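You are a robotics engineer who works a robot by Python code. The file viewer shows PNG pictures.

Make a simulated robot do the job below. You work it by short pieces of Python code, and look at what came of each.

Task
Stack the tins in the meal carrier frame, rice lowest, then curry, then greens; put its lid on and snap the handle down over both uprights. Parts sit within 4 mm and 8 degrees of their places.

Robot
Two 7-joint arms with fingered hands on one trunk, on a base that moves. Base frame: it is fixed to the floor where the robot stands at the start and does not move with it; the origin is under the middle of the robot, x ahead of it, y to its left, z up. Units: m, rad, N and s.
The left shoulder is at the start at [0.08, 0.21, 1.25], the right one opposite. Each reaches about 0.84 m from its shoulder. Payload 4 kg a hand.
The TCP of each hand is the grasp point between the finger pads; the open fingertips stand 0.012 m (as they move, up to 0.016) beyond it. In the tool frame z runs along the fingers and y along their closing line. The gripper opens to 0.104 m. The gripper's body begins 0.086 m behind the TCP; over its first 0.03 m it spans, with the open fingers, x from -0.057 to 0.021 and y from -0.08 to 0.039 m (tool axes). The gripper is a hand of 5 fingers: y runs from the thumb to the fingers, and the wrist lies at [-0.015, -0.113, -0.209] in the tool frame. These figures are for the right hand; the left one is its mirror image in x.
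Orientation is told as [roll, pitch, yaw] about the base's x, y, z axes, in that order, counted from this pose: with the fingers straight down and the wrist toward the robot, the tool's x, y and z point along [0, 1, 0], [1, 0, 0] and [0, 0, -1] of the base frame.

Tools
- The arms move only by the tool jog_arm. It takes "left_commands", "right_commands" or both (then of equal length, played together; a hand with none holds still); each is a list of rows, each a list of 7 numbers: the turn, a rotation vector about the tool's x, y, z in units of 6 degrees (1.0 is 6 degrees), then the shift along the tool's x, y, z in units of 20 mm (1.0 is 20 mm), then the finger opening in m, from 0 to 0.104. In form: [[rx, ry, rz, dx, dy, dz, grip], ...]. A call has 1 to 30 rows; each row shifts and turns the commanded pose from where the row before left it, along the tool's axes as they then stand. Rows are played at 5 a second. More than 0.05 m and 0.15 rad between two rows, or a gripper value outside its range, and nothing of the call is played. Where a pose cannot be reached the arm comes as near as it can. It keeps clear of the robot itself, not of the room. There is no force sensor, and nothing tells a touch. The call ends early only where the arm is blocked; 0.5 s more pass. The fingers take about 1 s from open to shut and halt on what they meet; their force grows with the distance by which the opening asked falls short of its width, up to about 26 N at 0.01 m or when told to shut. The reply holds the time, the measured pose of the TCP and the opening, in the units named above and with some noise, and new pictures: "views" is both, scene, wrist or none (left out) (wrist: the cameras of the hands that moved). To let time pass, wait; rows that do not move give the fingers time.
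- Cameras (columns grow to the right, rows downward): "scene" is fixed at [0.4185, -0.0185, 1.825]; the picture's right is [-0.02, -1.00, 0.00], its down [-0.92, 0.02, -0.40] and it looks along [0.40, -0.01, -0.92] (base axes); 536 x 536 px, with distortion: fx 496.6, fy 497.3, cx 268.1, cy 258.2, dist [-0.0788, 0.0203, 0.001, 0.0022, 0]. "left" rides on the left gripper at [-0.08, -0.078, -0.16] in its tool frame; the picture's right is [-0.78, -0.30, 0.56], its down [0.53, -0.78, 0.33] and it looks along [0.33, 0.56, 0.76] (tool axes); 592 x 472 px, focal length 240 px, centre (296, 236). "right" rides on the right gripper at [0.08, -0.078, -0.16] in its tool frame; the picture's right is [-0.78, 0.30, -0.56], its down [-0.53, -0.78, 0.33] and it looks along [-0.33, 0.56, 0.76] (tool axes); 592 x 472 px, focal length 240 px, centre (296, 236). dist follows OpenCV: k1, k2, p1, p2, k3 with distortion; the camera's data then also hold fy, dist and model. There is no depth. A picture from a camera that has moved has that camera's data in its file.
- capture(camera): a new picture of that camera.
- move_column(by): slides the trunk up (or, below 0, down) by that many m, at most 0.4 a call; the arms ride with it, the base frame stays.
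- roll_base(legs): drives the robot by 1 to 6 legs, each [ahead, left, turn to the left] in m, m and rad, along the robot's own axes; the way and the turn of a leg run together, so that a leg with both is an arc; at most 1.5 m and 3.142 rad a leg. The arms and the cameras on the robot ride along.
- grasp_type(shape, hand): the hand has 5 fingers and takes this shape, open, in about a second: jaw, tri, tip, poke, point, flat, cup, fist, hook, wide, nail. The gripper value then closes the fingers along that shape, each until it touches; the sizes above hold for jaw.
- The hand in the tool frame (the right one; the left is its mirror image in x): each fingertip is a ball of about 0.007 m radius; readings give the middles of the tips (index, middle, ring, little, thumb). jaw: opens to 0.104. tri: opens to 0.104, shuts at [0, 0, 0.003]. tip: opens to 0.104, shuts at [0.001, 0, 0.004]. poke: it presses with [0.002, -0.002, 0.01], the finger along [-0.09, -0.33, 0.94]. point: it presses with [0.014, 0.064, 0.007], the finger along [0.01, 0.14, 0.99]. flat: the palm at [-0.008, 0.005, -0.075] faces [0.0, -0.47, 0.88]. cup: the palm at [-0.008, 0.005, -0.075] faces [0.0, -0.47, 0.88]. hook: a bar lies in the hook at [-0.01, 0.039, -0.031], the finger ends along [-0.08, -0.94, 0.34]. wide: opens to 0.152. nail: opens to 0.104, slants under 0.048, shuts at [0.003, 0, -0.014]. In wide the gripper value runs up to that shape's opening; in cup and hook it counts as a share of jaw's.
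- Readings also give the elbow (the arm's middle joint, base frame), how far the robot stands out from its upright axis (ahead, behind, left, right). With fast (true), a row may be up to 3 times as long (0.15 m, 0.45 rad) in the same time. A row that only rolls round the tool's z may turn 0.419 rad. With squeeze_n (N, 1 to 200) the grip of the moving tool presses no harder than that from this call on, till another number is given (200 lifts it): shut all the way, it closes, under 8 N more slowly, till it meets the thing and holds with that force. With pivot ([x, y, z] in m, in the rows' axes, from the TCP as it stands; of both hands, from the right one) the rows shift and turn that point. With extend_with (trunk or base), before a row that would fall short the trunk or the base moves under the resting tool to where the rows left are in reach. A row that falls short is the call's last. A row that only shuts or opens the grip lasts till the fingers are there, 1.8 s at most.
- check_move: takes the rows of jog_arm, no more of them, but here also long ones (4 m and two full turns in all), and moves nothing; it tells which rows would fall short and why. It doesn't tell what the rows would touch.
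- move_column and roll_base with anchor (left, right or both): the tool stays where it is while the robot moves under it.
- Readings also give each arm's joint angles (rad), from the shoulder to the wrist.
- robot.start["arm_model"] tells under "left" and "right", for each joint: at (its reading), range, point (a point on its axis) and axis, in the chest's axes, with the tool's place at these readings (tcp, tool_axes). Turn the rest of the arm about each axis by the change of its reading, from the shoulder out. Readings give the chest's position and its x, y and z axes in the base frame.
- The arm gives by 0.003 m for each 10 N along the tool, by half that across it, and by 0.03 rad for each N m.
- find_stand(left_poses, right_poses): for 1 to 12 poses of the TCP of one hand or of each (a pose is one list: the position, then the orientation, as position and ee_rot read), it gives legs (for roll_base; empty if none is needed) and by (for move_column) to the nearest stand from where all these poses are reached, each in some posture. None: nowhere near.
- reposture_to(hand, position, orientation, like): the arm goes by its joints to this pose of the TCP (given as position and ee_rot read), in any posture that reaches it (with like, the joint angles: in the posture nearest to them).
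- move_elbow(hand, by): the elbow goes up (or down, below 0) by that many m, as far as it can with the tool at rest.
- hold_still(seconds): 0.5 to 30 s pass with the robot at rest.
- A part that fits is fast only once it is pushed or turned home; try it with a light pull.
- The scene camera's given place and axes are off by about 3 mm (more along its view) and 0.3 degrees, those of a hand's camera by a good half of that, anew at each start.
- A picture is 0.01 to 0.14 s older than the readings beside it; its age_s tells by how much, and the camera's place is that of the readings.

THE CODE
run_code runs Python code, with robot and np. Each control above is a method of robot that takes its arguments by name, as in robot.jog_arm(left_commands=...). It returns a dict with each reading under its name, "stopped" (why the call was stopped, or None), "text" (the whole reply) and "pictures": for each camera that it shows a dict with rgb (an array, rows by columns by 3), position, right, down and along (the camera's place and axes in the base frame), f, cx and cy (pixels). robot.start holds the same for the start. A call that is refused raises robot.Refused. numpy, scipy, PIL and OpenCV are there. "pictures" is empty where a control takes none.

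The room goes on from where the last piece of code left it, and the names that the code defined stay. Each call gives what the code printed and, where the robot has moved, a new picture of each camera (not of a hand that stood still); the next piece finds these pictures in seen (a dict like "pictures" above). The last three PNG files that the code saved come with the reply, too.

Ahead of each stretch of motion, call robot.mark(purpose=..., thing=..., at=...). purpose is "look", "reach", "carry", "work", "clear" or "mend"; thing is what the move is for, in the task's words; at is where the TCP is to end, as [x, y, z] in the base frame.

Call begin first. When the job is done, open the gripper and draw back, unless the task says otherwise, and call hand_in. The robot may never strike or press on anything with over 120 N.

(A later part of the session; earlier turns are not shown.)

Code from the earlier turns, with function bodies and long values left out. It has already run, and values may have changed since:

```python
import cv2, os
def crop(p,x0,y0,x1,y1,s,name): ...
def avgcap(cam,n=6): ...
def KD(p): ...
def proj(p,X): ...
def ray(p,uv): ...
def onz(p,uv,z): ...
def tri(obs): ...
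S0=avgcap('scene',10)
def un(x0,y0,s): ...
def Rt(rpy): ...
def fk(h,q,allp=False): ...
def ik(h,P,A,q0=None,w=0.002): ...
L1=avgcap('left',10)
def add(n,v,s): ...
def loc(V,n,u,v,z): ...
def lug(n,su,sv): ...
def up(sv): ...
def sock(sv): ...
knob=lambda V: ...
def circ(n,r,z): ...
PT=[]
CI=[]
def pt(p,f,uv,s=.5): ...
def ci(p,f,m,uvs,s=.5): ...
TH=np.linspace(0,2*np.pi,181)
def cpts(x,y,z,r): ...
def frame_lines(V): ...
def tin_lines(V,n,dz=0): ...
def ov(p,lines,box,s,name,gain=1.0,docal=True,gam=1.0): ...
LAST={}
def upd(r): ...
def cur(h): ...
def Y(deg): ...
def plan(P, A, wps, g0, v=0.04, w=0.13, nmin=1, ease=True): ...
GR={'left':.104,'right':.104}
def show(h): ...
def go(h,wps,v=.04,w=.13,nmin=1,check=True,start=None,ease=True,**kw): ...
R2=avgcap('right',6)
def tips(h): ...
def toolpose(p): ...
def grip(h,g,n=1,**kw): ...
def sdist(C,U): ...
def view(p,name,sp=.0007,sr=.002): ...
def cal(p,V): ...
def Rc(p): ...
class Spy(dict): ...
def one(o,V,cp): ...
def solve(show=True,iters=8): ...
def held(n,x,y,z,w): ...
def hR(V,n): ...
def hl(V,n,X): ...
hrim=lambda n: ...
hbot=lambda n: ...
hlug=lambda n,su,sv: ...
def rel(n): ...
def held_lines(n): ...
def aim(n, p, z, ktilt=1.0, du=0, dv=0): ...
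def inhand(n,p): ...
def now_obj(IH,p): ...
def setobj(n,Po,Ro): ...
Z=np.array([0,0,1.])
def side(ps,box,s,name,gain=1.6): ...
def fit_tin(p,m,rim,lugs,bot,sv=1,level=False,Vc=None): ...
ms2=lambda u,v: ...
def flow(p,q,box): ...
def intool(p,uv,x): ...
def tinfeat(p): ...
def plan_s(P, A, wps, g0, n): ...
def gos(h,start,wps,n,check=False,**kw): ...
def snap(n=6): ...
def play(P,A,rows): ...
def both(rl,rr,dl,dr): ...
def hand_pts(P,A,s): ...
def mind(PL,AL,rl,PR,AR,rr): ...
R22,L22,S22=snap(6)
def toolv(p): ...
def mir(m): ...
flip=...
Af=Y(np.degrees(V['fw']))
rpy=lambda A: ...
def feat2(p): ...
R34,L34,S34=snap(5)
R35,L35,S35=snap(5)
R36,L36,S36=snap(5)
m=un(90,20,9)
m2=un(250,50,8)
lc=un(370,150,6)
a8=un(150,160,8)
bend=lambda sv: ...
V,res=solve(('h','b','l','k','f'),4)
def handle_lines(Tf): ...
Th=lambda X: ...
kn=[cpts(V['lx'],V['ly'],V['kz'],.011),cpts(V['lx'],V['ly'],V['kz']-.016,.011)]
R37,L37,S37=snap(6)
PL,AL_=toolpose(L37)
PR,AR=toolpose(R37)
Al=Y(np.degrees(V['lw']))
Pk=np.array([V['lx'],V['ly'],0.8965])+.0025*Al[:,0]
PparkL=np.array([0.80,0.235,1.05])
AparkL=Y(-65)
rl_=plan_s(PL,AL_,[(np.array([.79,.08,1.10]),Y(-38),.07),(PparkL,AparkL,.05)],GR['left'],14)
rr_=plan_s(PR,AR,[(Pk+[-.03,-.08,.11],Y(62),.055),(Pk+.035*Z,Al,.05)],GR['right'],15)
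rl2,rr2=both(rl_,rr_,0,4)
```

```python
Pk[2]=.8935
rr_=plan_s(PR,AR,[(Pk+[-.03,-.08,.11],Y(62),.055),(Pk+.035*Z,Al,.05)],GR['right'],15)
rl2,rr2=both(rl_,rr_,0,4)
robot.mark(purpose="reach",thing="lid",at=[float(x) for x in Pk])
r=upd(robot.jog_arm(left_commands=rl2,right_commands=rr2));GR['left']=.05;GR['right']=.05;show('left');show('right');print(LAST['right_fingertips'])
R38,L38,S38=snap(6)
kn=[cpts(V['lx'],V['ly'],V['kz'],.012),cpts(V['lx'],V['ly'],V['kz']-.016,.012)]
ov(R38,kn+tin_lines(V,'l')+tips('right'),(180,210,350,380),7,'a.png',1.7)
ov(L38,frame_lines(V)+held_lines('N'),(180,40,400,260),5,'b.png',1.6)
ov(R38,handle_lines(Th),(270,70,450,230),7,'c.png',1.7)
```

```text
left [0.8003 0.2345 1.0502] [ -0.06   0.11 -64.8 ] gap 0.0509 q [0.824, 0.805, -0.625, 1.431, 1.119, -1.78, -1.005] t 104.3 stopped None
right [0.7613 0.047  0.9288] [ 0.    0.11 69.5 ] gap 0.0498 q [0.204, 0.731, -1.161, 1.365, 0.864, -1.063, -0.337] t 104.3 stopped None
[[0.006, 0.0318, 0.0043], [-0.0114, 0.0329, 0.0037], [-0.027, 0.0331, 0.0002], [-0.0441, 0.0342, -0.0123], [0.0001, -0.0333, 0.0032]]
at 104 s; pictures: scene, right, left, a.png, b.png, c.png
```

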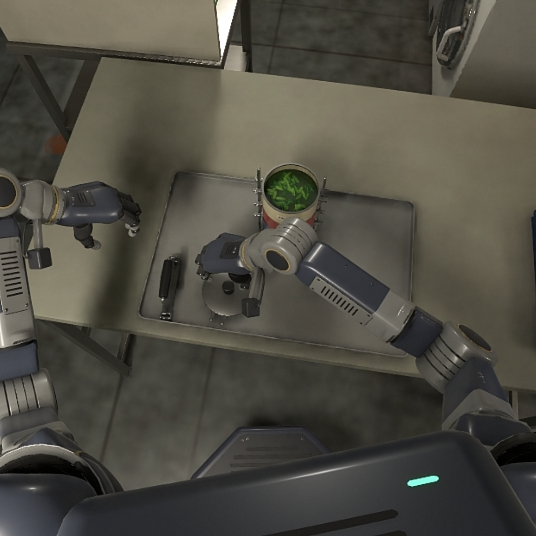

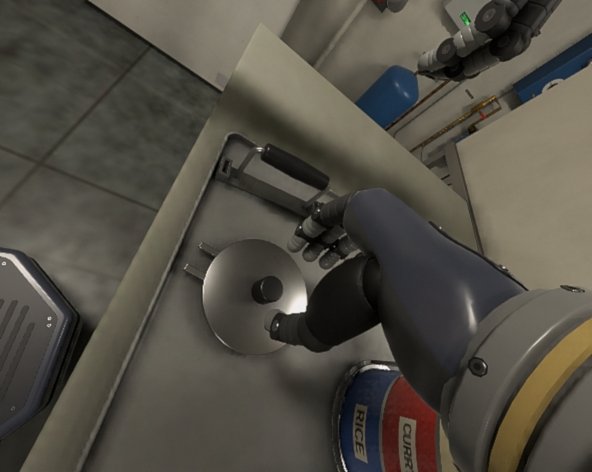

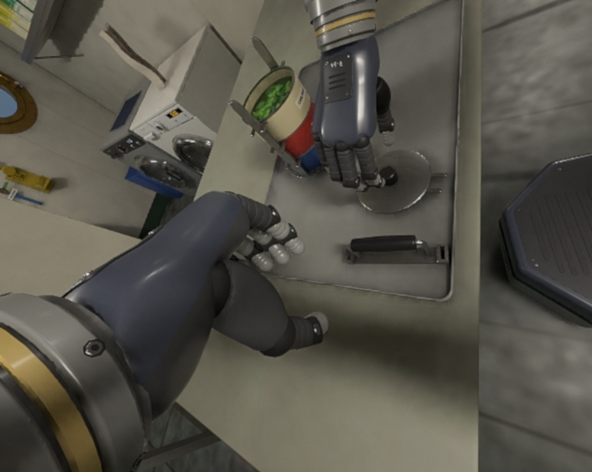

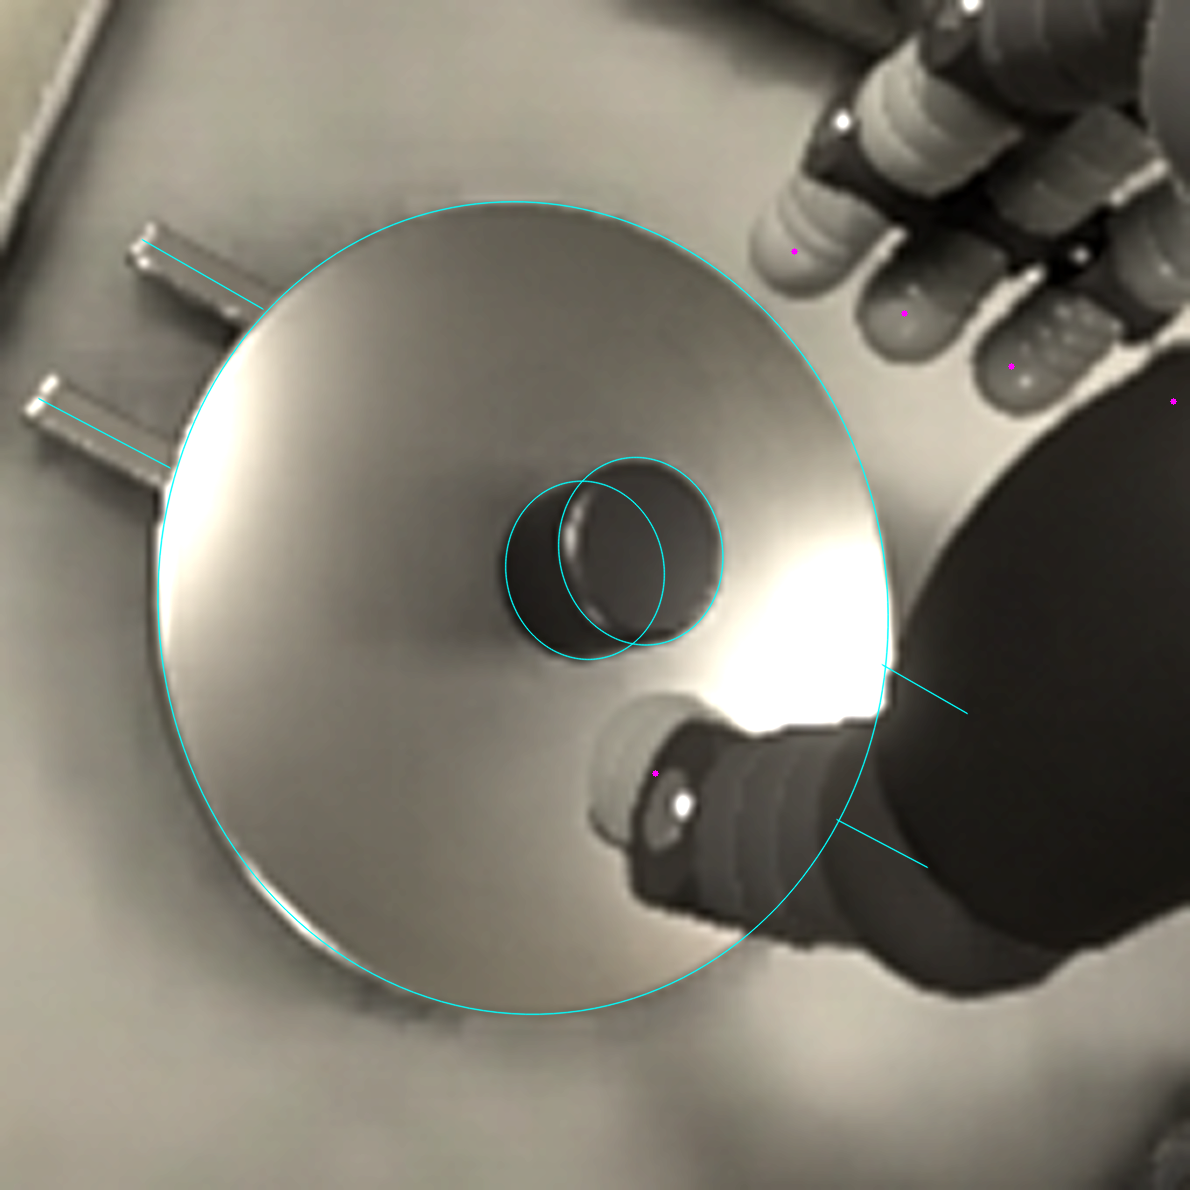

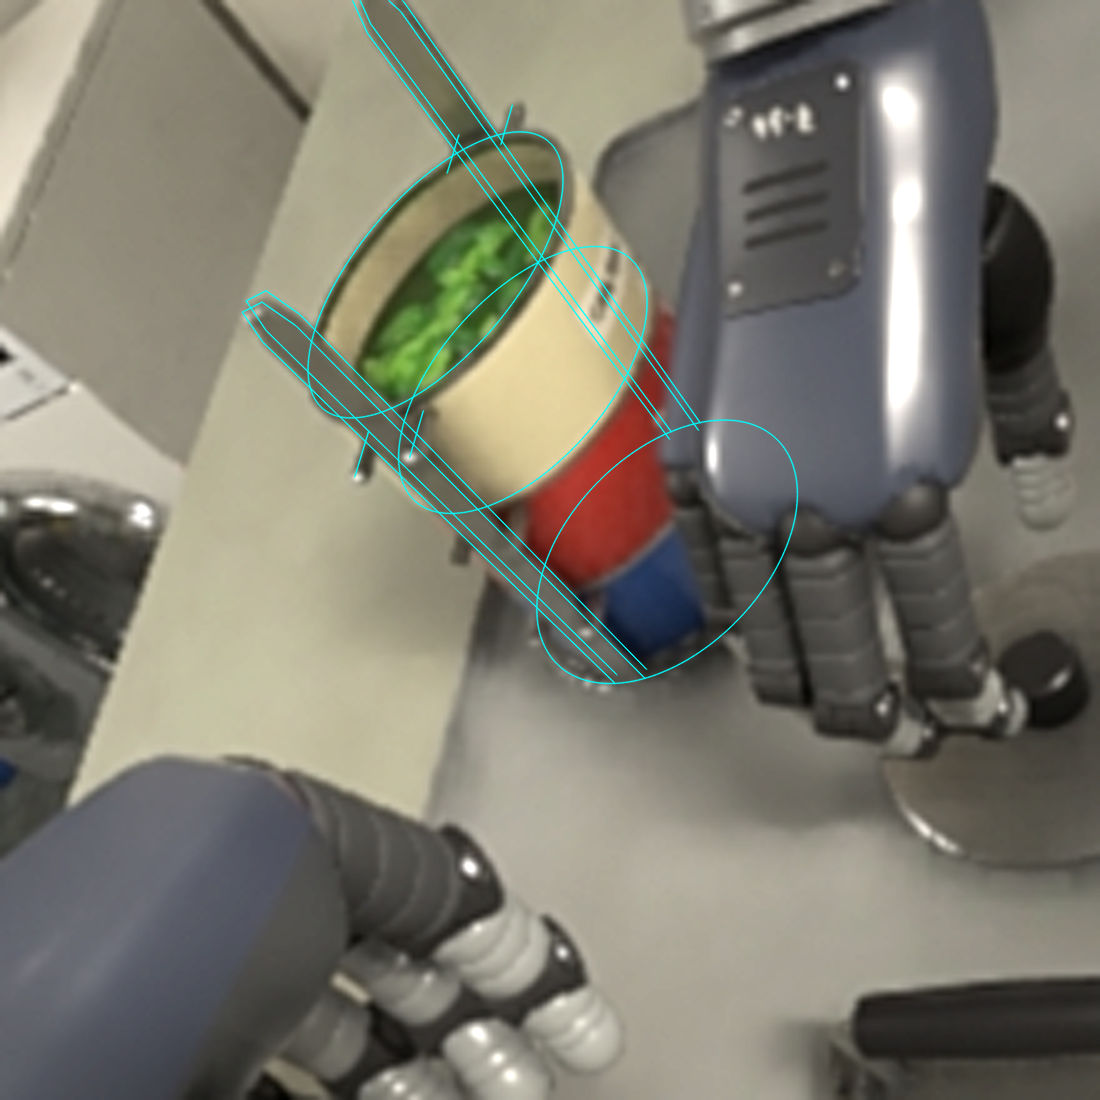

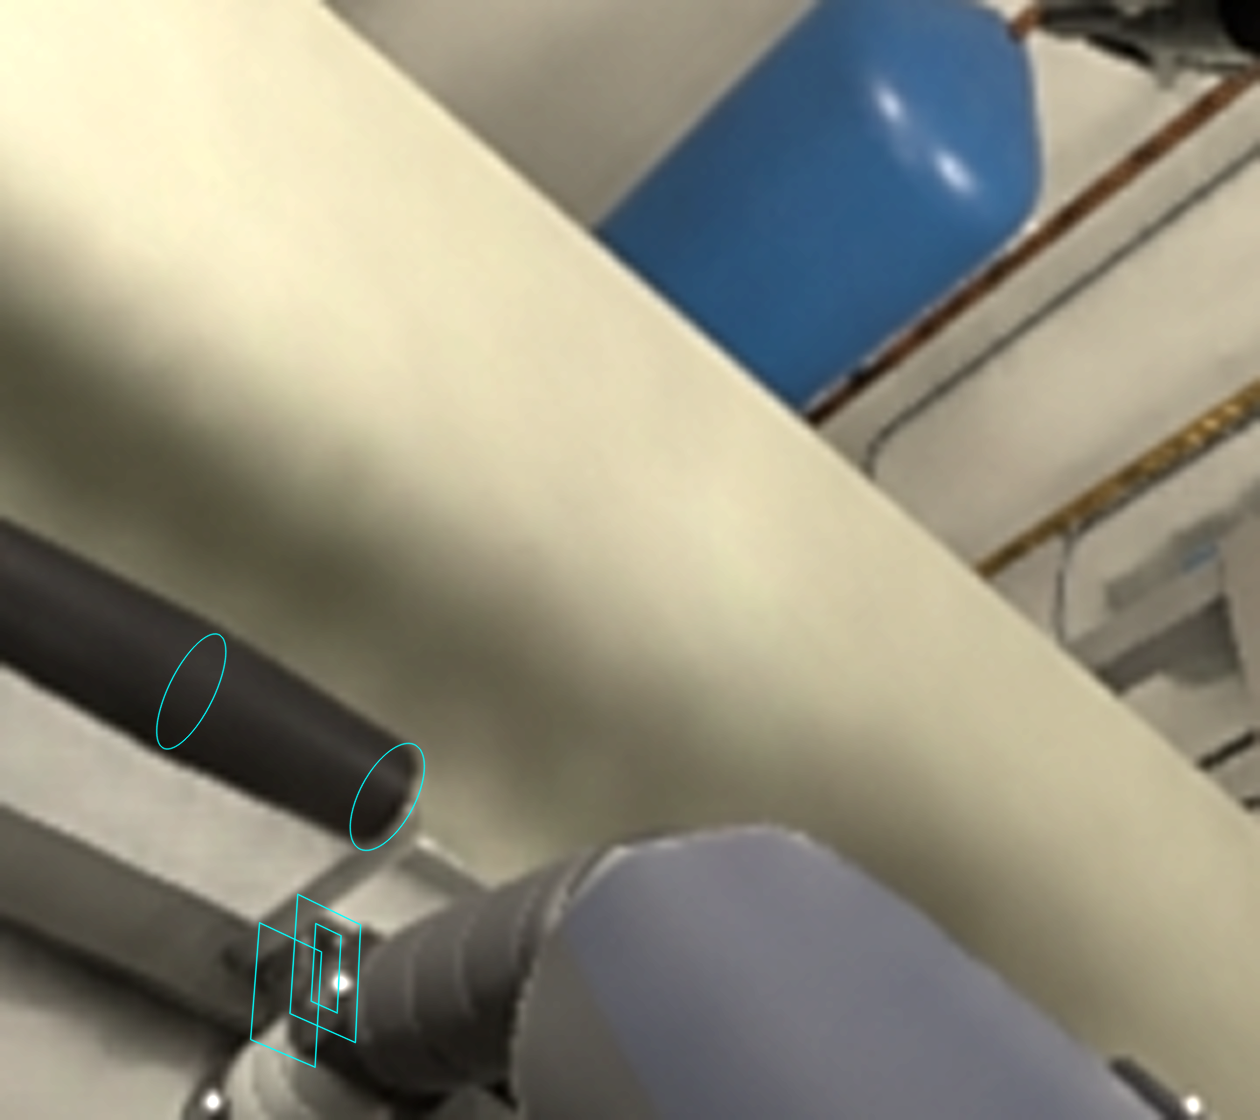

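```python
PR,AR=toolpose(R38)
Pk[2]=.893
r=gos('right',(PR,AR),[(Pk+.015*Z,Al,.046),(Pk,Al,.04)],4)
r=grip('right',.008,3,squeeze_n=12)
R39,L39,S39=snap(6)
ov(R39,kn+tin_lines(V,'l')+tips('right'),(190,200,370,380),7,'a.png',1.7)
```

```text
max step 0.0143 0.002
right [0.7601 0.0466 0.8925] [ 0.    0.11 69.5 ] gap 0.0384 q [0.202, 0.688, -1.19, 1.285, 0.86, -0.97, -0.393] t 105.5 stopped None
 err [ 0.1589  0.0904 -0.5   ] [-0.11  0.04 -0.18]
right [0.76   0.0465 0.8926] [ 0.    0.11 69.5 ] gap 0.0223 q [0.202, 0.688, -1.19, 1.286, 0.86, -0.97, -0.393] t 107.4 stopped None
[[0.0063, 0.0169, 0.0039], [-0.0113, 0.0194, 0.0027], [-0.0279, 0.0141, -0.0002], [-0.0415, 0.0168, -0.012], [0.0004, -0.0141, 0.0023]]
at 107 s; pictures: scene, right, a.png
```

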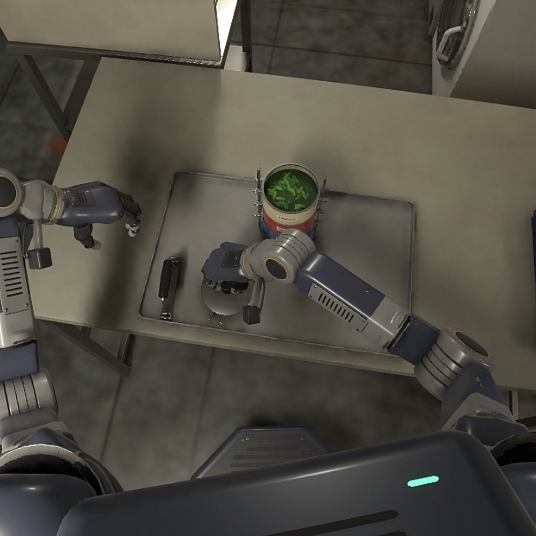

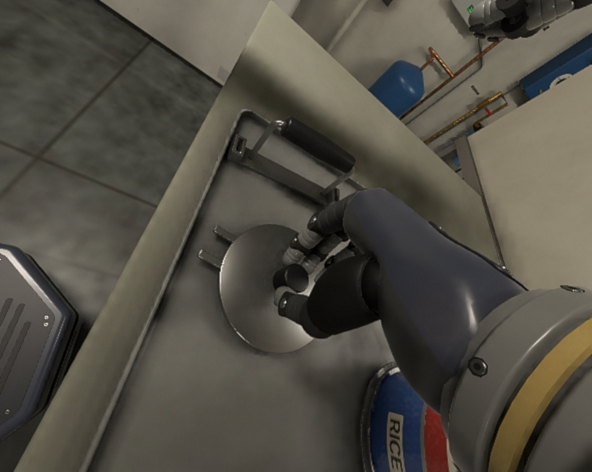

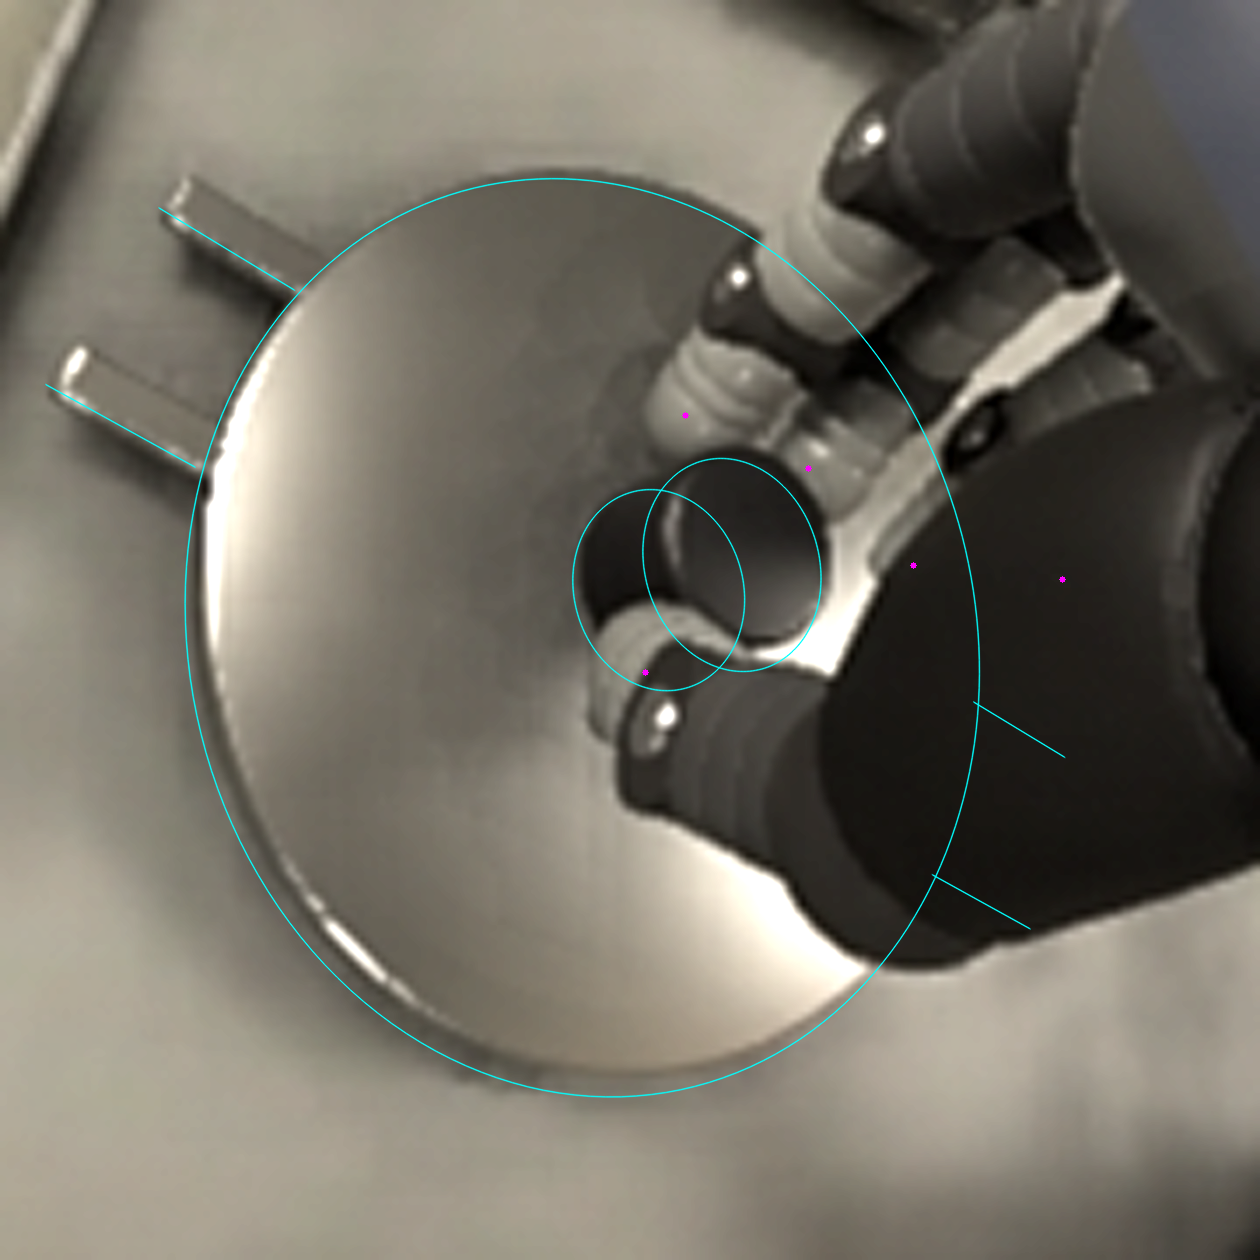

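```python
Af=Y(np.degrees(V['fw']))
robot.mark(purpose="carry",thing="lid",at=[float(x) for x in loc(V,'f',-.0015,.003,1.04)])
r=gos('right',(Pk,Al),[(Pk+.02*Z,Al,.008)],3)
R40=avgcap('right',4);R40['cam']='R'
f1=flow(R39,R40,(268,258,312,296));print(f1)
if np.abs(f1[0]).max()<1.5 and LAST['right_finger_gap']>.017:
    PR,AR=toolpose(R40)
    Ph=loc(V,'f',-.0015,.003,1.103)
    r=gos('right',(PR,AR),[(np.array([.762,.044,.97]),Y(58),.008),(np.array([.785,.02,1.06]),Y(35),.008),(np.array([.84,-.025,1.11]),Y(10),.008),(Ph,Af,.008)],18,check=True)
R41,L41,S41=snap(6)
ov(R41,[],(185,205,345,365),8,'a.png',1.6)
ov(L41,[],(180,0,320,140),9,'b.png',1.6)
ov(S41,[],(230,120,370,260),8,'c.png',1.4)
```

```text
max step 0.013 0.0
right [0.7595 0.0465 0.913 ] [ 0.    0.11 69.5 ] gap 0.0179 q [0.208, 0.709, -1.178, 1.335, 0.859, -1.023, -0.36] t 108.5 stopped None
 err [-0.4411 -0.0096  0.    ] [-0.11  0.04 -0.18]
(array([-0.01, -0.7 ], dtype=float32), 0.879)
max step 0.0256 0.102
every row is in reach
right fingertips at the last pose, as now bent (base frame): [[0.93, -0.075, 1.097], [0.928, -0.092, 1.098], [0.919, -0.108, 1.101], [0.919, -0.123, 1.113], [0.899, -0.076, 1.099]]
right [ 0.913  -0.0781  1.1023] [ 0.    0.06 -9.8 ] gap 0.0148 q [0.079, 1.094, -0.867, 1.295, 0.302, -1.634, 0.895] t 112.5 stopped None
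 err [ 2.0517 -1.7554 -0.7   ] [0.01 0.06 0.03]
at 113 s; pictures: scene, right, a.png, b.png, c.png
```

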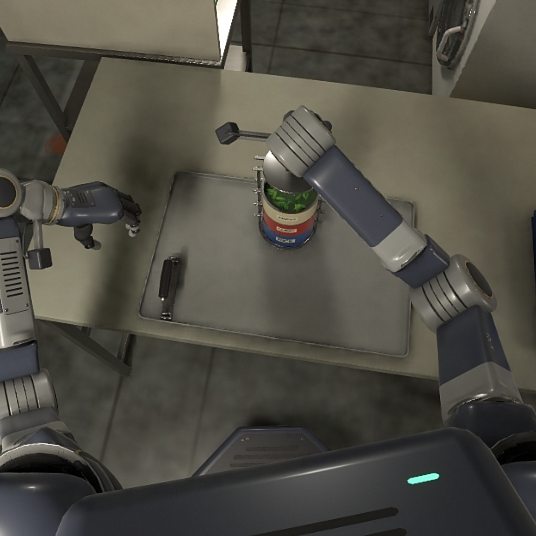

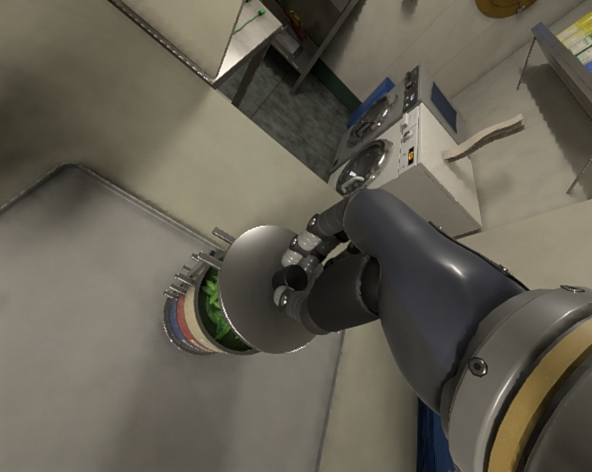

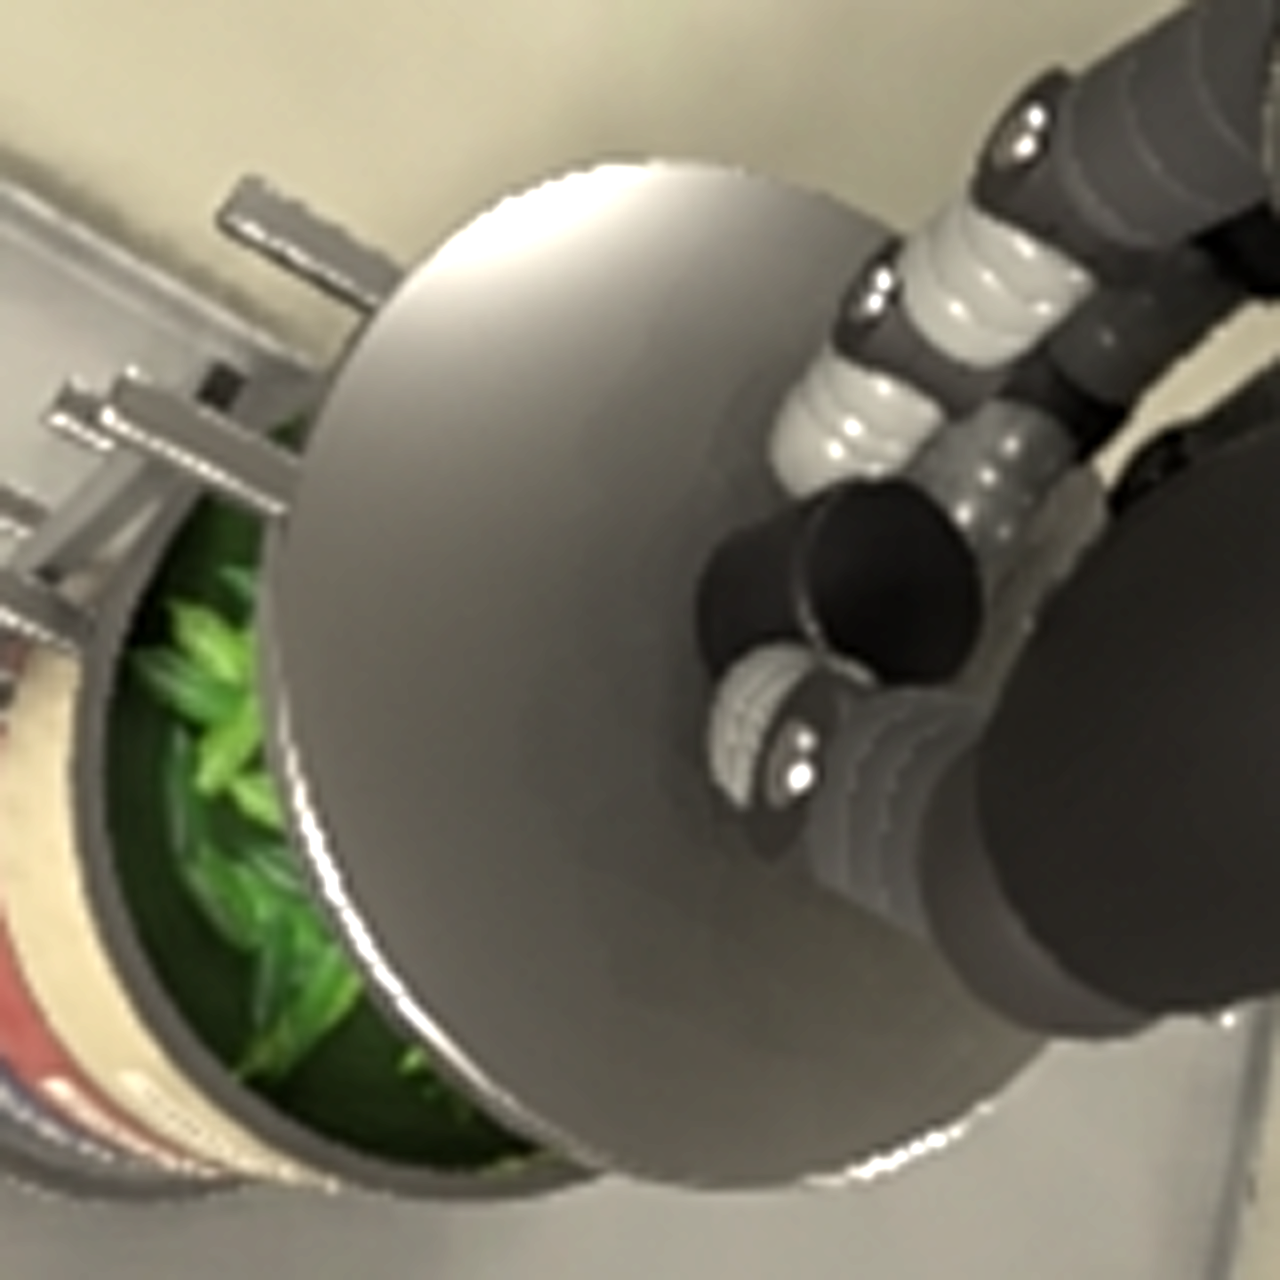

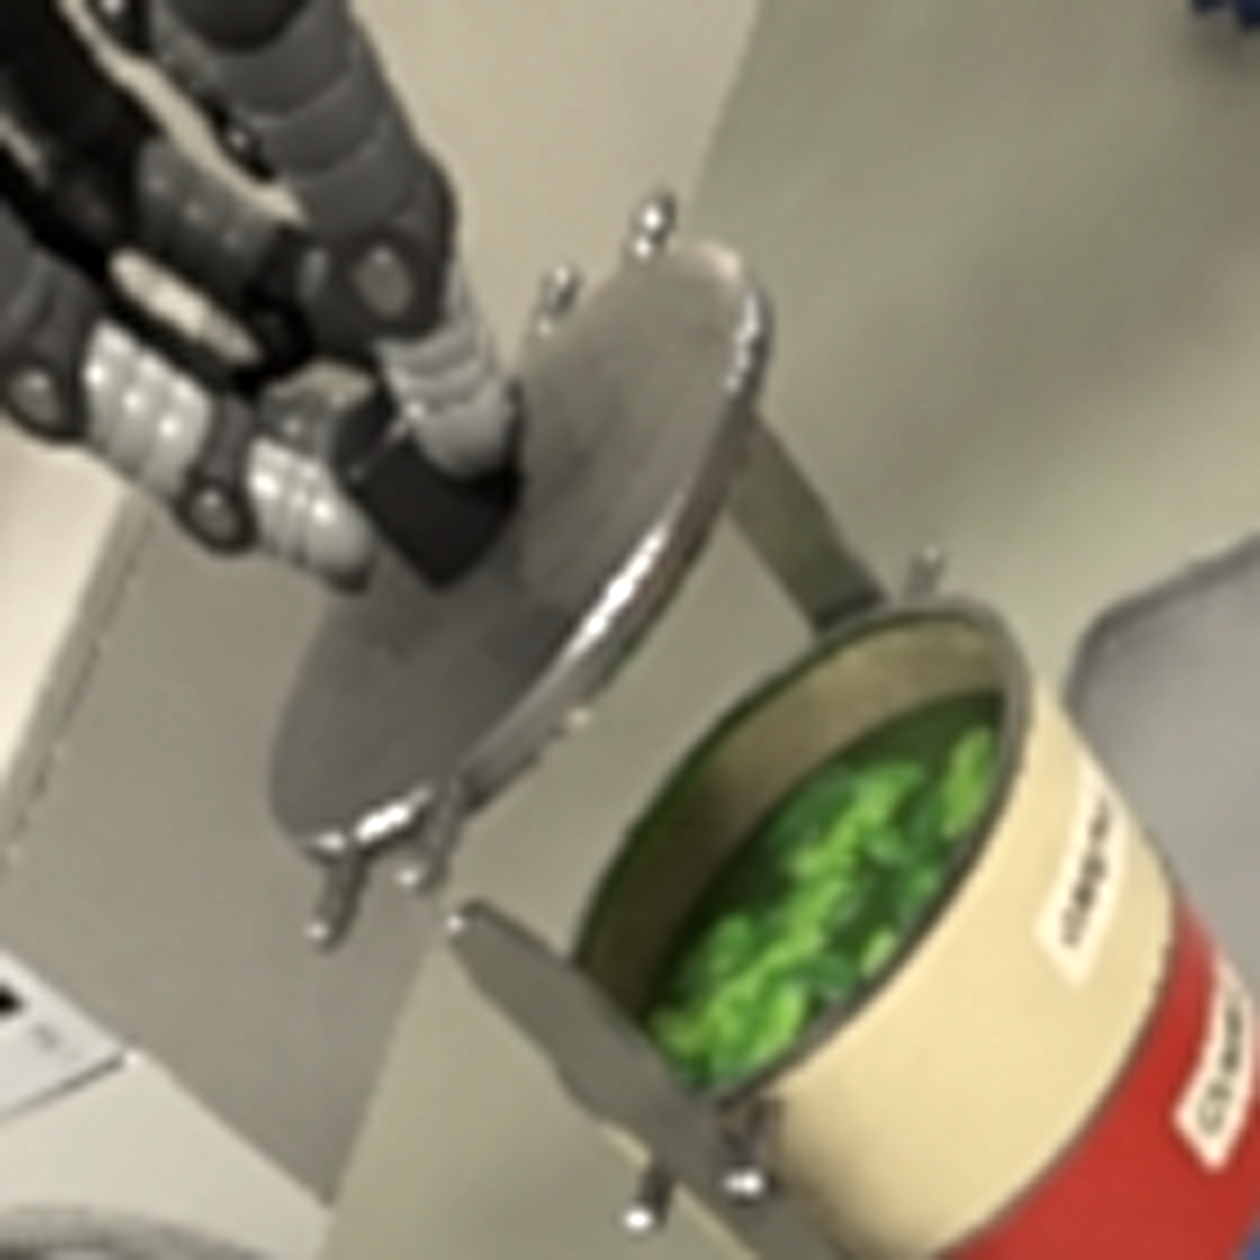

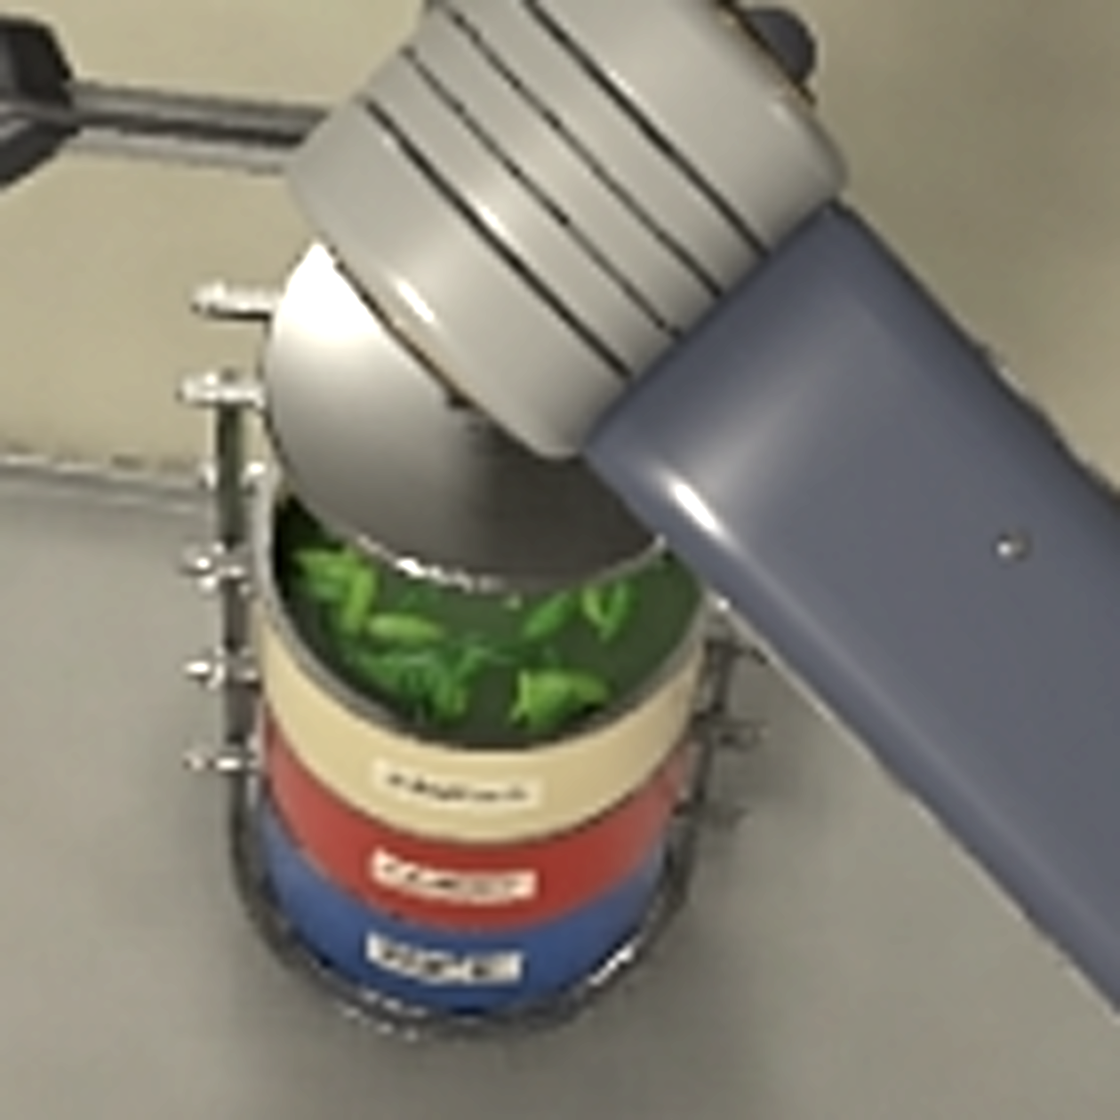

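```python
view(R41,'R41');view(L41,'L41')
held('D1',.913,-.08,1.085,V['fw']);held('G3',V['fx'],V['fy'],1.0175,V['fw'])
lrim=lambda n:(lambda V:hl(V,n,cpts(0,0,0,V['lr'])))
llug=lambda n,su,sv:(lambda V:hl(V,n,[su*V['ls'],sv*V['lt'],V['llz']-V['lz']]))
lkn=lambda n:(lambda V:hl(V,n,[0,0,V['kz']-V['lz']]))
m=un(185,205,8);ml=un(180,0,9);ms=un(230,120,8)
ci(R41,lrim('D1'),m,[(262,640),(305,430),(410,275),(540,185),(660,160),(800,185),(880,228),(300,840),(410,1020),(560,1148),(740,1190),(900,1165),(1030,1068)],.6)
pt(R41,llug('D1',1,1),m(235,201),.6);pt(R41,llug('D1',-1,1),m(115,400),.6);pt(R41,lkn('D1'),m(892,580),.8)
pt(R41,up(1),m(222,387),.7)
ci(R41,hrim('G3'),m,[(90,760),(110,620),(125,920),(220,1075),(350,1160),(470,1186),(560,1175)],.6);pt(R41,hlug('G3',1,1),m(58,400),.7)
ci(L41,lrim('D1'),ml,[(272,770),(300,660),(310,845),(450,790),(600,625),(700,480),(762,330),(710,242),(600,285)],.6)
for a_,b_,u,v in[(1,1,320,937),(-1,1,413,880),(1,-1,566,268),(-1,-1,660,198)]: pt(L41,llug('D1',a_,b_),ml(u,v),.6)
pt(L41,up(1),ml(463,917),.6)
ci(L41,hrim('G3'),ml,[(580,950),(640,820),(760,680),(900,608),(990,615),(1020,710),(960,870),(850,1000),(740,1085)],.6)
pt(L41,hlug('G3',1,1),ml(638,1220),.6);pt(L41,hlug('G3',-1,1),ml(745,1185),.6);pt(L41,hlug('G3',-1,-1),ml(932,555),.6)
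ci(S41,lrim('D1'),ms,[(265,390),(285,285),(310,490),(410,565),(510,590),(620,570)],.5)
pt(S41,llug('D1',1,1),ms(195,298));pt(S41,llug('D1',-1,1),ms(180,388))
ci(S41,hrim('G3'),ms,[(268,560),(305,655),(400,725),(490,742),(600,715),(690,620)],.5)
V,res=solve(('D1','G3','f'),4);rel('D1');rel('G3');IH=inhand('D1',R41);print(IH[0]*1e3,toolpose(R41)[0])
for o,r_ in zip(PT+CI,res):
    if any(o[0] is x for x in(R41,L41,S41)): print(o[0]['cam'],np.atleast_2d(o[2])[0].round(0),(r_*o[3]).round(1))
```

```text
rms 0.8951367170869517 it 3
fx=0.9122±0.5; fy=-0.0795±0.6; fw=-10.0d±0.2; fu=0.0603±0.2; ft=1.0688±1.5; fr=0.0629±0.2; fz=0.8697±1.7; D1x=0.9153±0.6; D1y=-0.0820±0.6; D1z=1.0817±1.6; D1w=-9.1d±0.3; D1_a=0.0d±0.3; D1_b=0.6d±0.4; G3x=0.9122±0.7; G3y=-0.0805±0.7; G3z=1.0176±1.6; G3w=-9.5d±0.5; G3_a=-0.0d±0.4; G3_b=-0.2d±0.6
D1 vs frame: u,v mm [ 3.4447 -1.9614] yaw 0.88 tilt [0.   0.59] z 1.0817
G3 vs frame: u,v mm [ 0.1594 -1.0209] yaw 0.41 tilt [-0.02 -0.17] z 1.0176
[-2.8615  1.5804 19.916 ] [ 0.9142 -0.079   1.1016]
R [214. 230.] [-0.1 -0.4]
R [199. 255.] [-0.6 -0.4]
R [296. 277.] [-0.6  1.1]
R [212. 253.] [-0.9  1.2]
R [192. 255.] [ 0.5 -0.1]
L [215. 104.] [ 0.7 -0.2]
L [225.  97.] [ 1.3 -0. ]
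L [242.  29.] [-0.2  0.4]
L [253.  22.] [ 0.2 -0.3]
L [231. 101.] [-0.1 -0.4]
L [250. 135.] [0.7 0.2]
L [262. 131.] [-0.2  0.2]
L [283.  61.] [-0.7 -0.1]
S [254. 157.] [ 0.3 -0.1]
S [252. 168.] [ 0.2 -0.1]
R [217. 285.] [ 0.7  0.1 -0.2  0.4  0.4 -0.2 -1.   0.4 -0.4  0.4 -0.3  0.4 -0.1]
R [196. 300.] [ 0.1  0.7 -0.9 -0.5 -0.2  0.3  0.3]
L [210.  85.] [-0.1  0.3  0.   0.7 -0.2  0.3  0.9 -0.   0.2]
L [244. 105.] [-0.7  0.1  0.7  0.   0.3  0.3  0.5 -0.   0.1]
S [263. 168.] [-0.4  0.2 -0.9 -0.5  0.1  0. ]
S [263. 190.] [-0.5 -0.   0.2  0.1 -0.4 -1.4]
at 113 s; pictures: none, as the robot has not moved
```

```python
PR,AR=toolpose(R41)
Pa,Aa=aim('D1',R41,1.078,.8,0,-.0006);Pb,_=aim('D1',R41,1.0215,.8,0,-.0006);print(Pa,Pb)
r=gos('right',(PR,AR),[(Pa,Aa,.008),(Pa-.006*Z,Aa,.008),(Pb,Aa,.008)],10);print(LAST['right_fingertips'])
R42,L42,S42=snap(6)
Po,Ro=now_obj(IH,R42);setobj('N',Po,Ro);rel('N')
ov(R42,[lrim('N')(V)],(175,195,345,365),7,'a.png',1.6)
side([L41,L42],(225,35,325,155),7.5,'b.png',1.6)
ov(S42,[],(230,140,350,260),8,'c.png',1.4)
```

```text
[ 0.9109 -0.077   1.0979] [ 0.9109 -0.077   1.0414]
max step 0.008 0.012
right [ 0.9102 -0.0762  1.0424] [  0.06  -0.46 -10.77] gap 0.0148 q [0.086, 0.97, -0.913, 1.281, 0.211, -1.525, 0.949] t 114.9 stopped None
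 err [-0.7482  0.8063  0.9903] [-0.04 -0.09 -0.21]
[[0.0063, 0.0169, 0.0039], [-0.011, 0.0181, 0.0041], [-0.0274, 0.0108, -0.0003], [-0.0425, 0.013, -0.0126], [0.0009, -0.0147, 0.0025]]
N vs frame: u,v mm [-0.7672 -0.0291] yaw -0.18 tilt [-0.07  0.08] z 1.0226
at 115 s; pictures: scene, right, a.png, b.png, c.png
```

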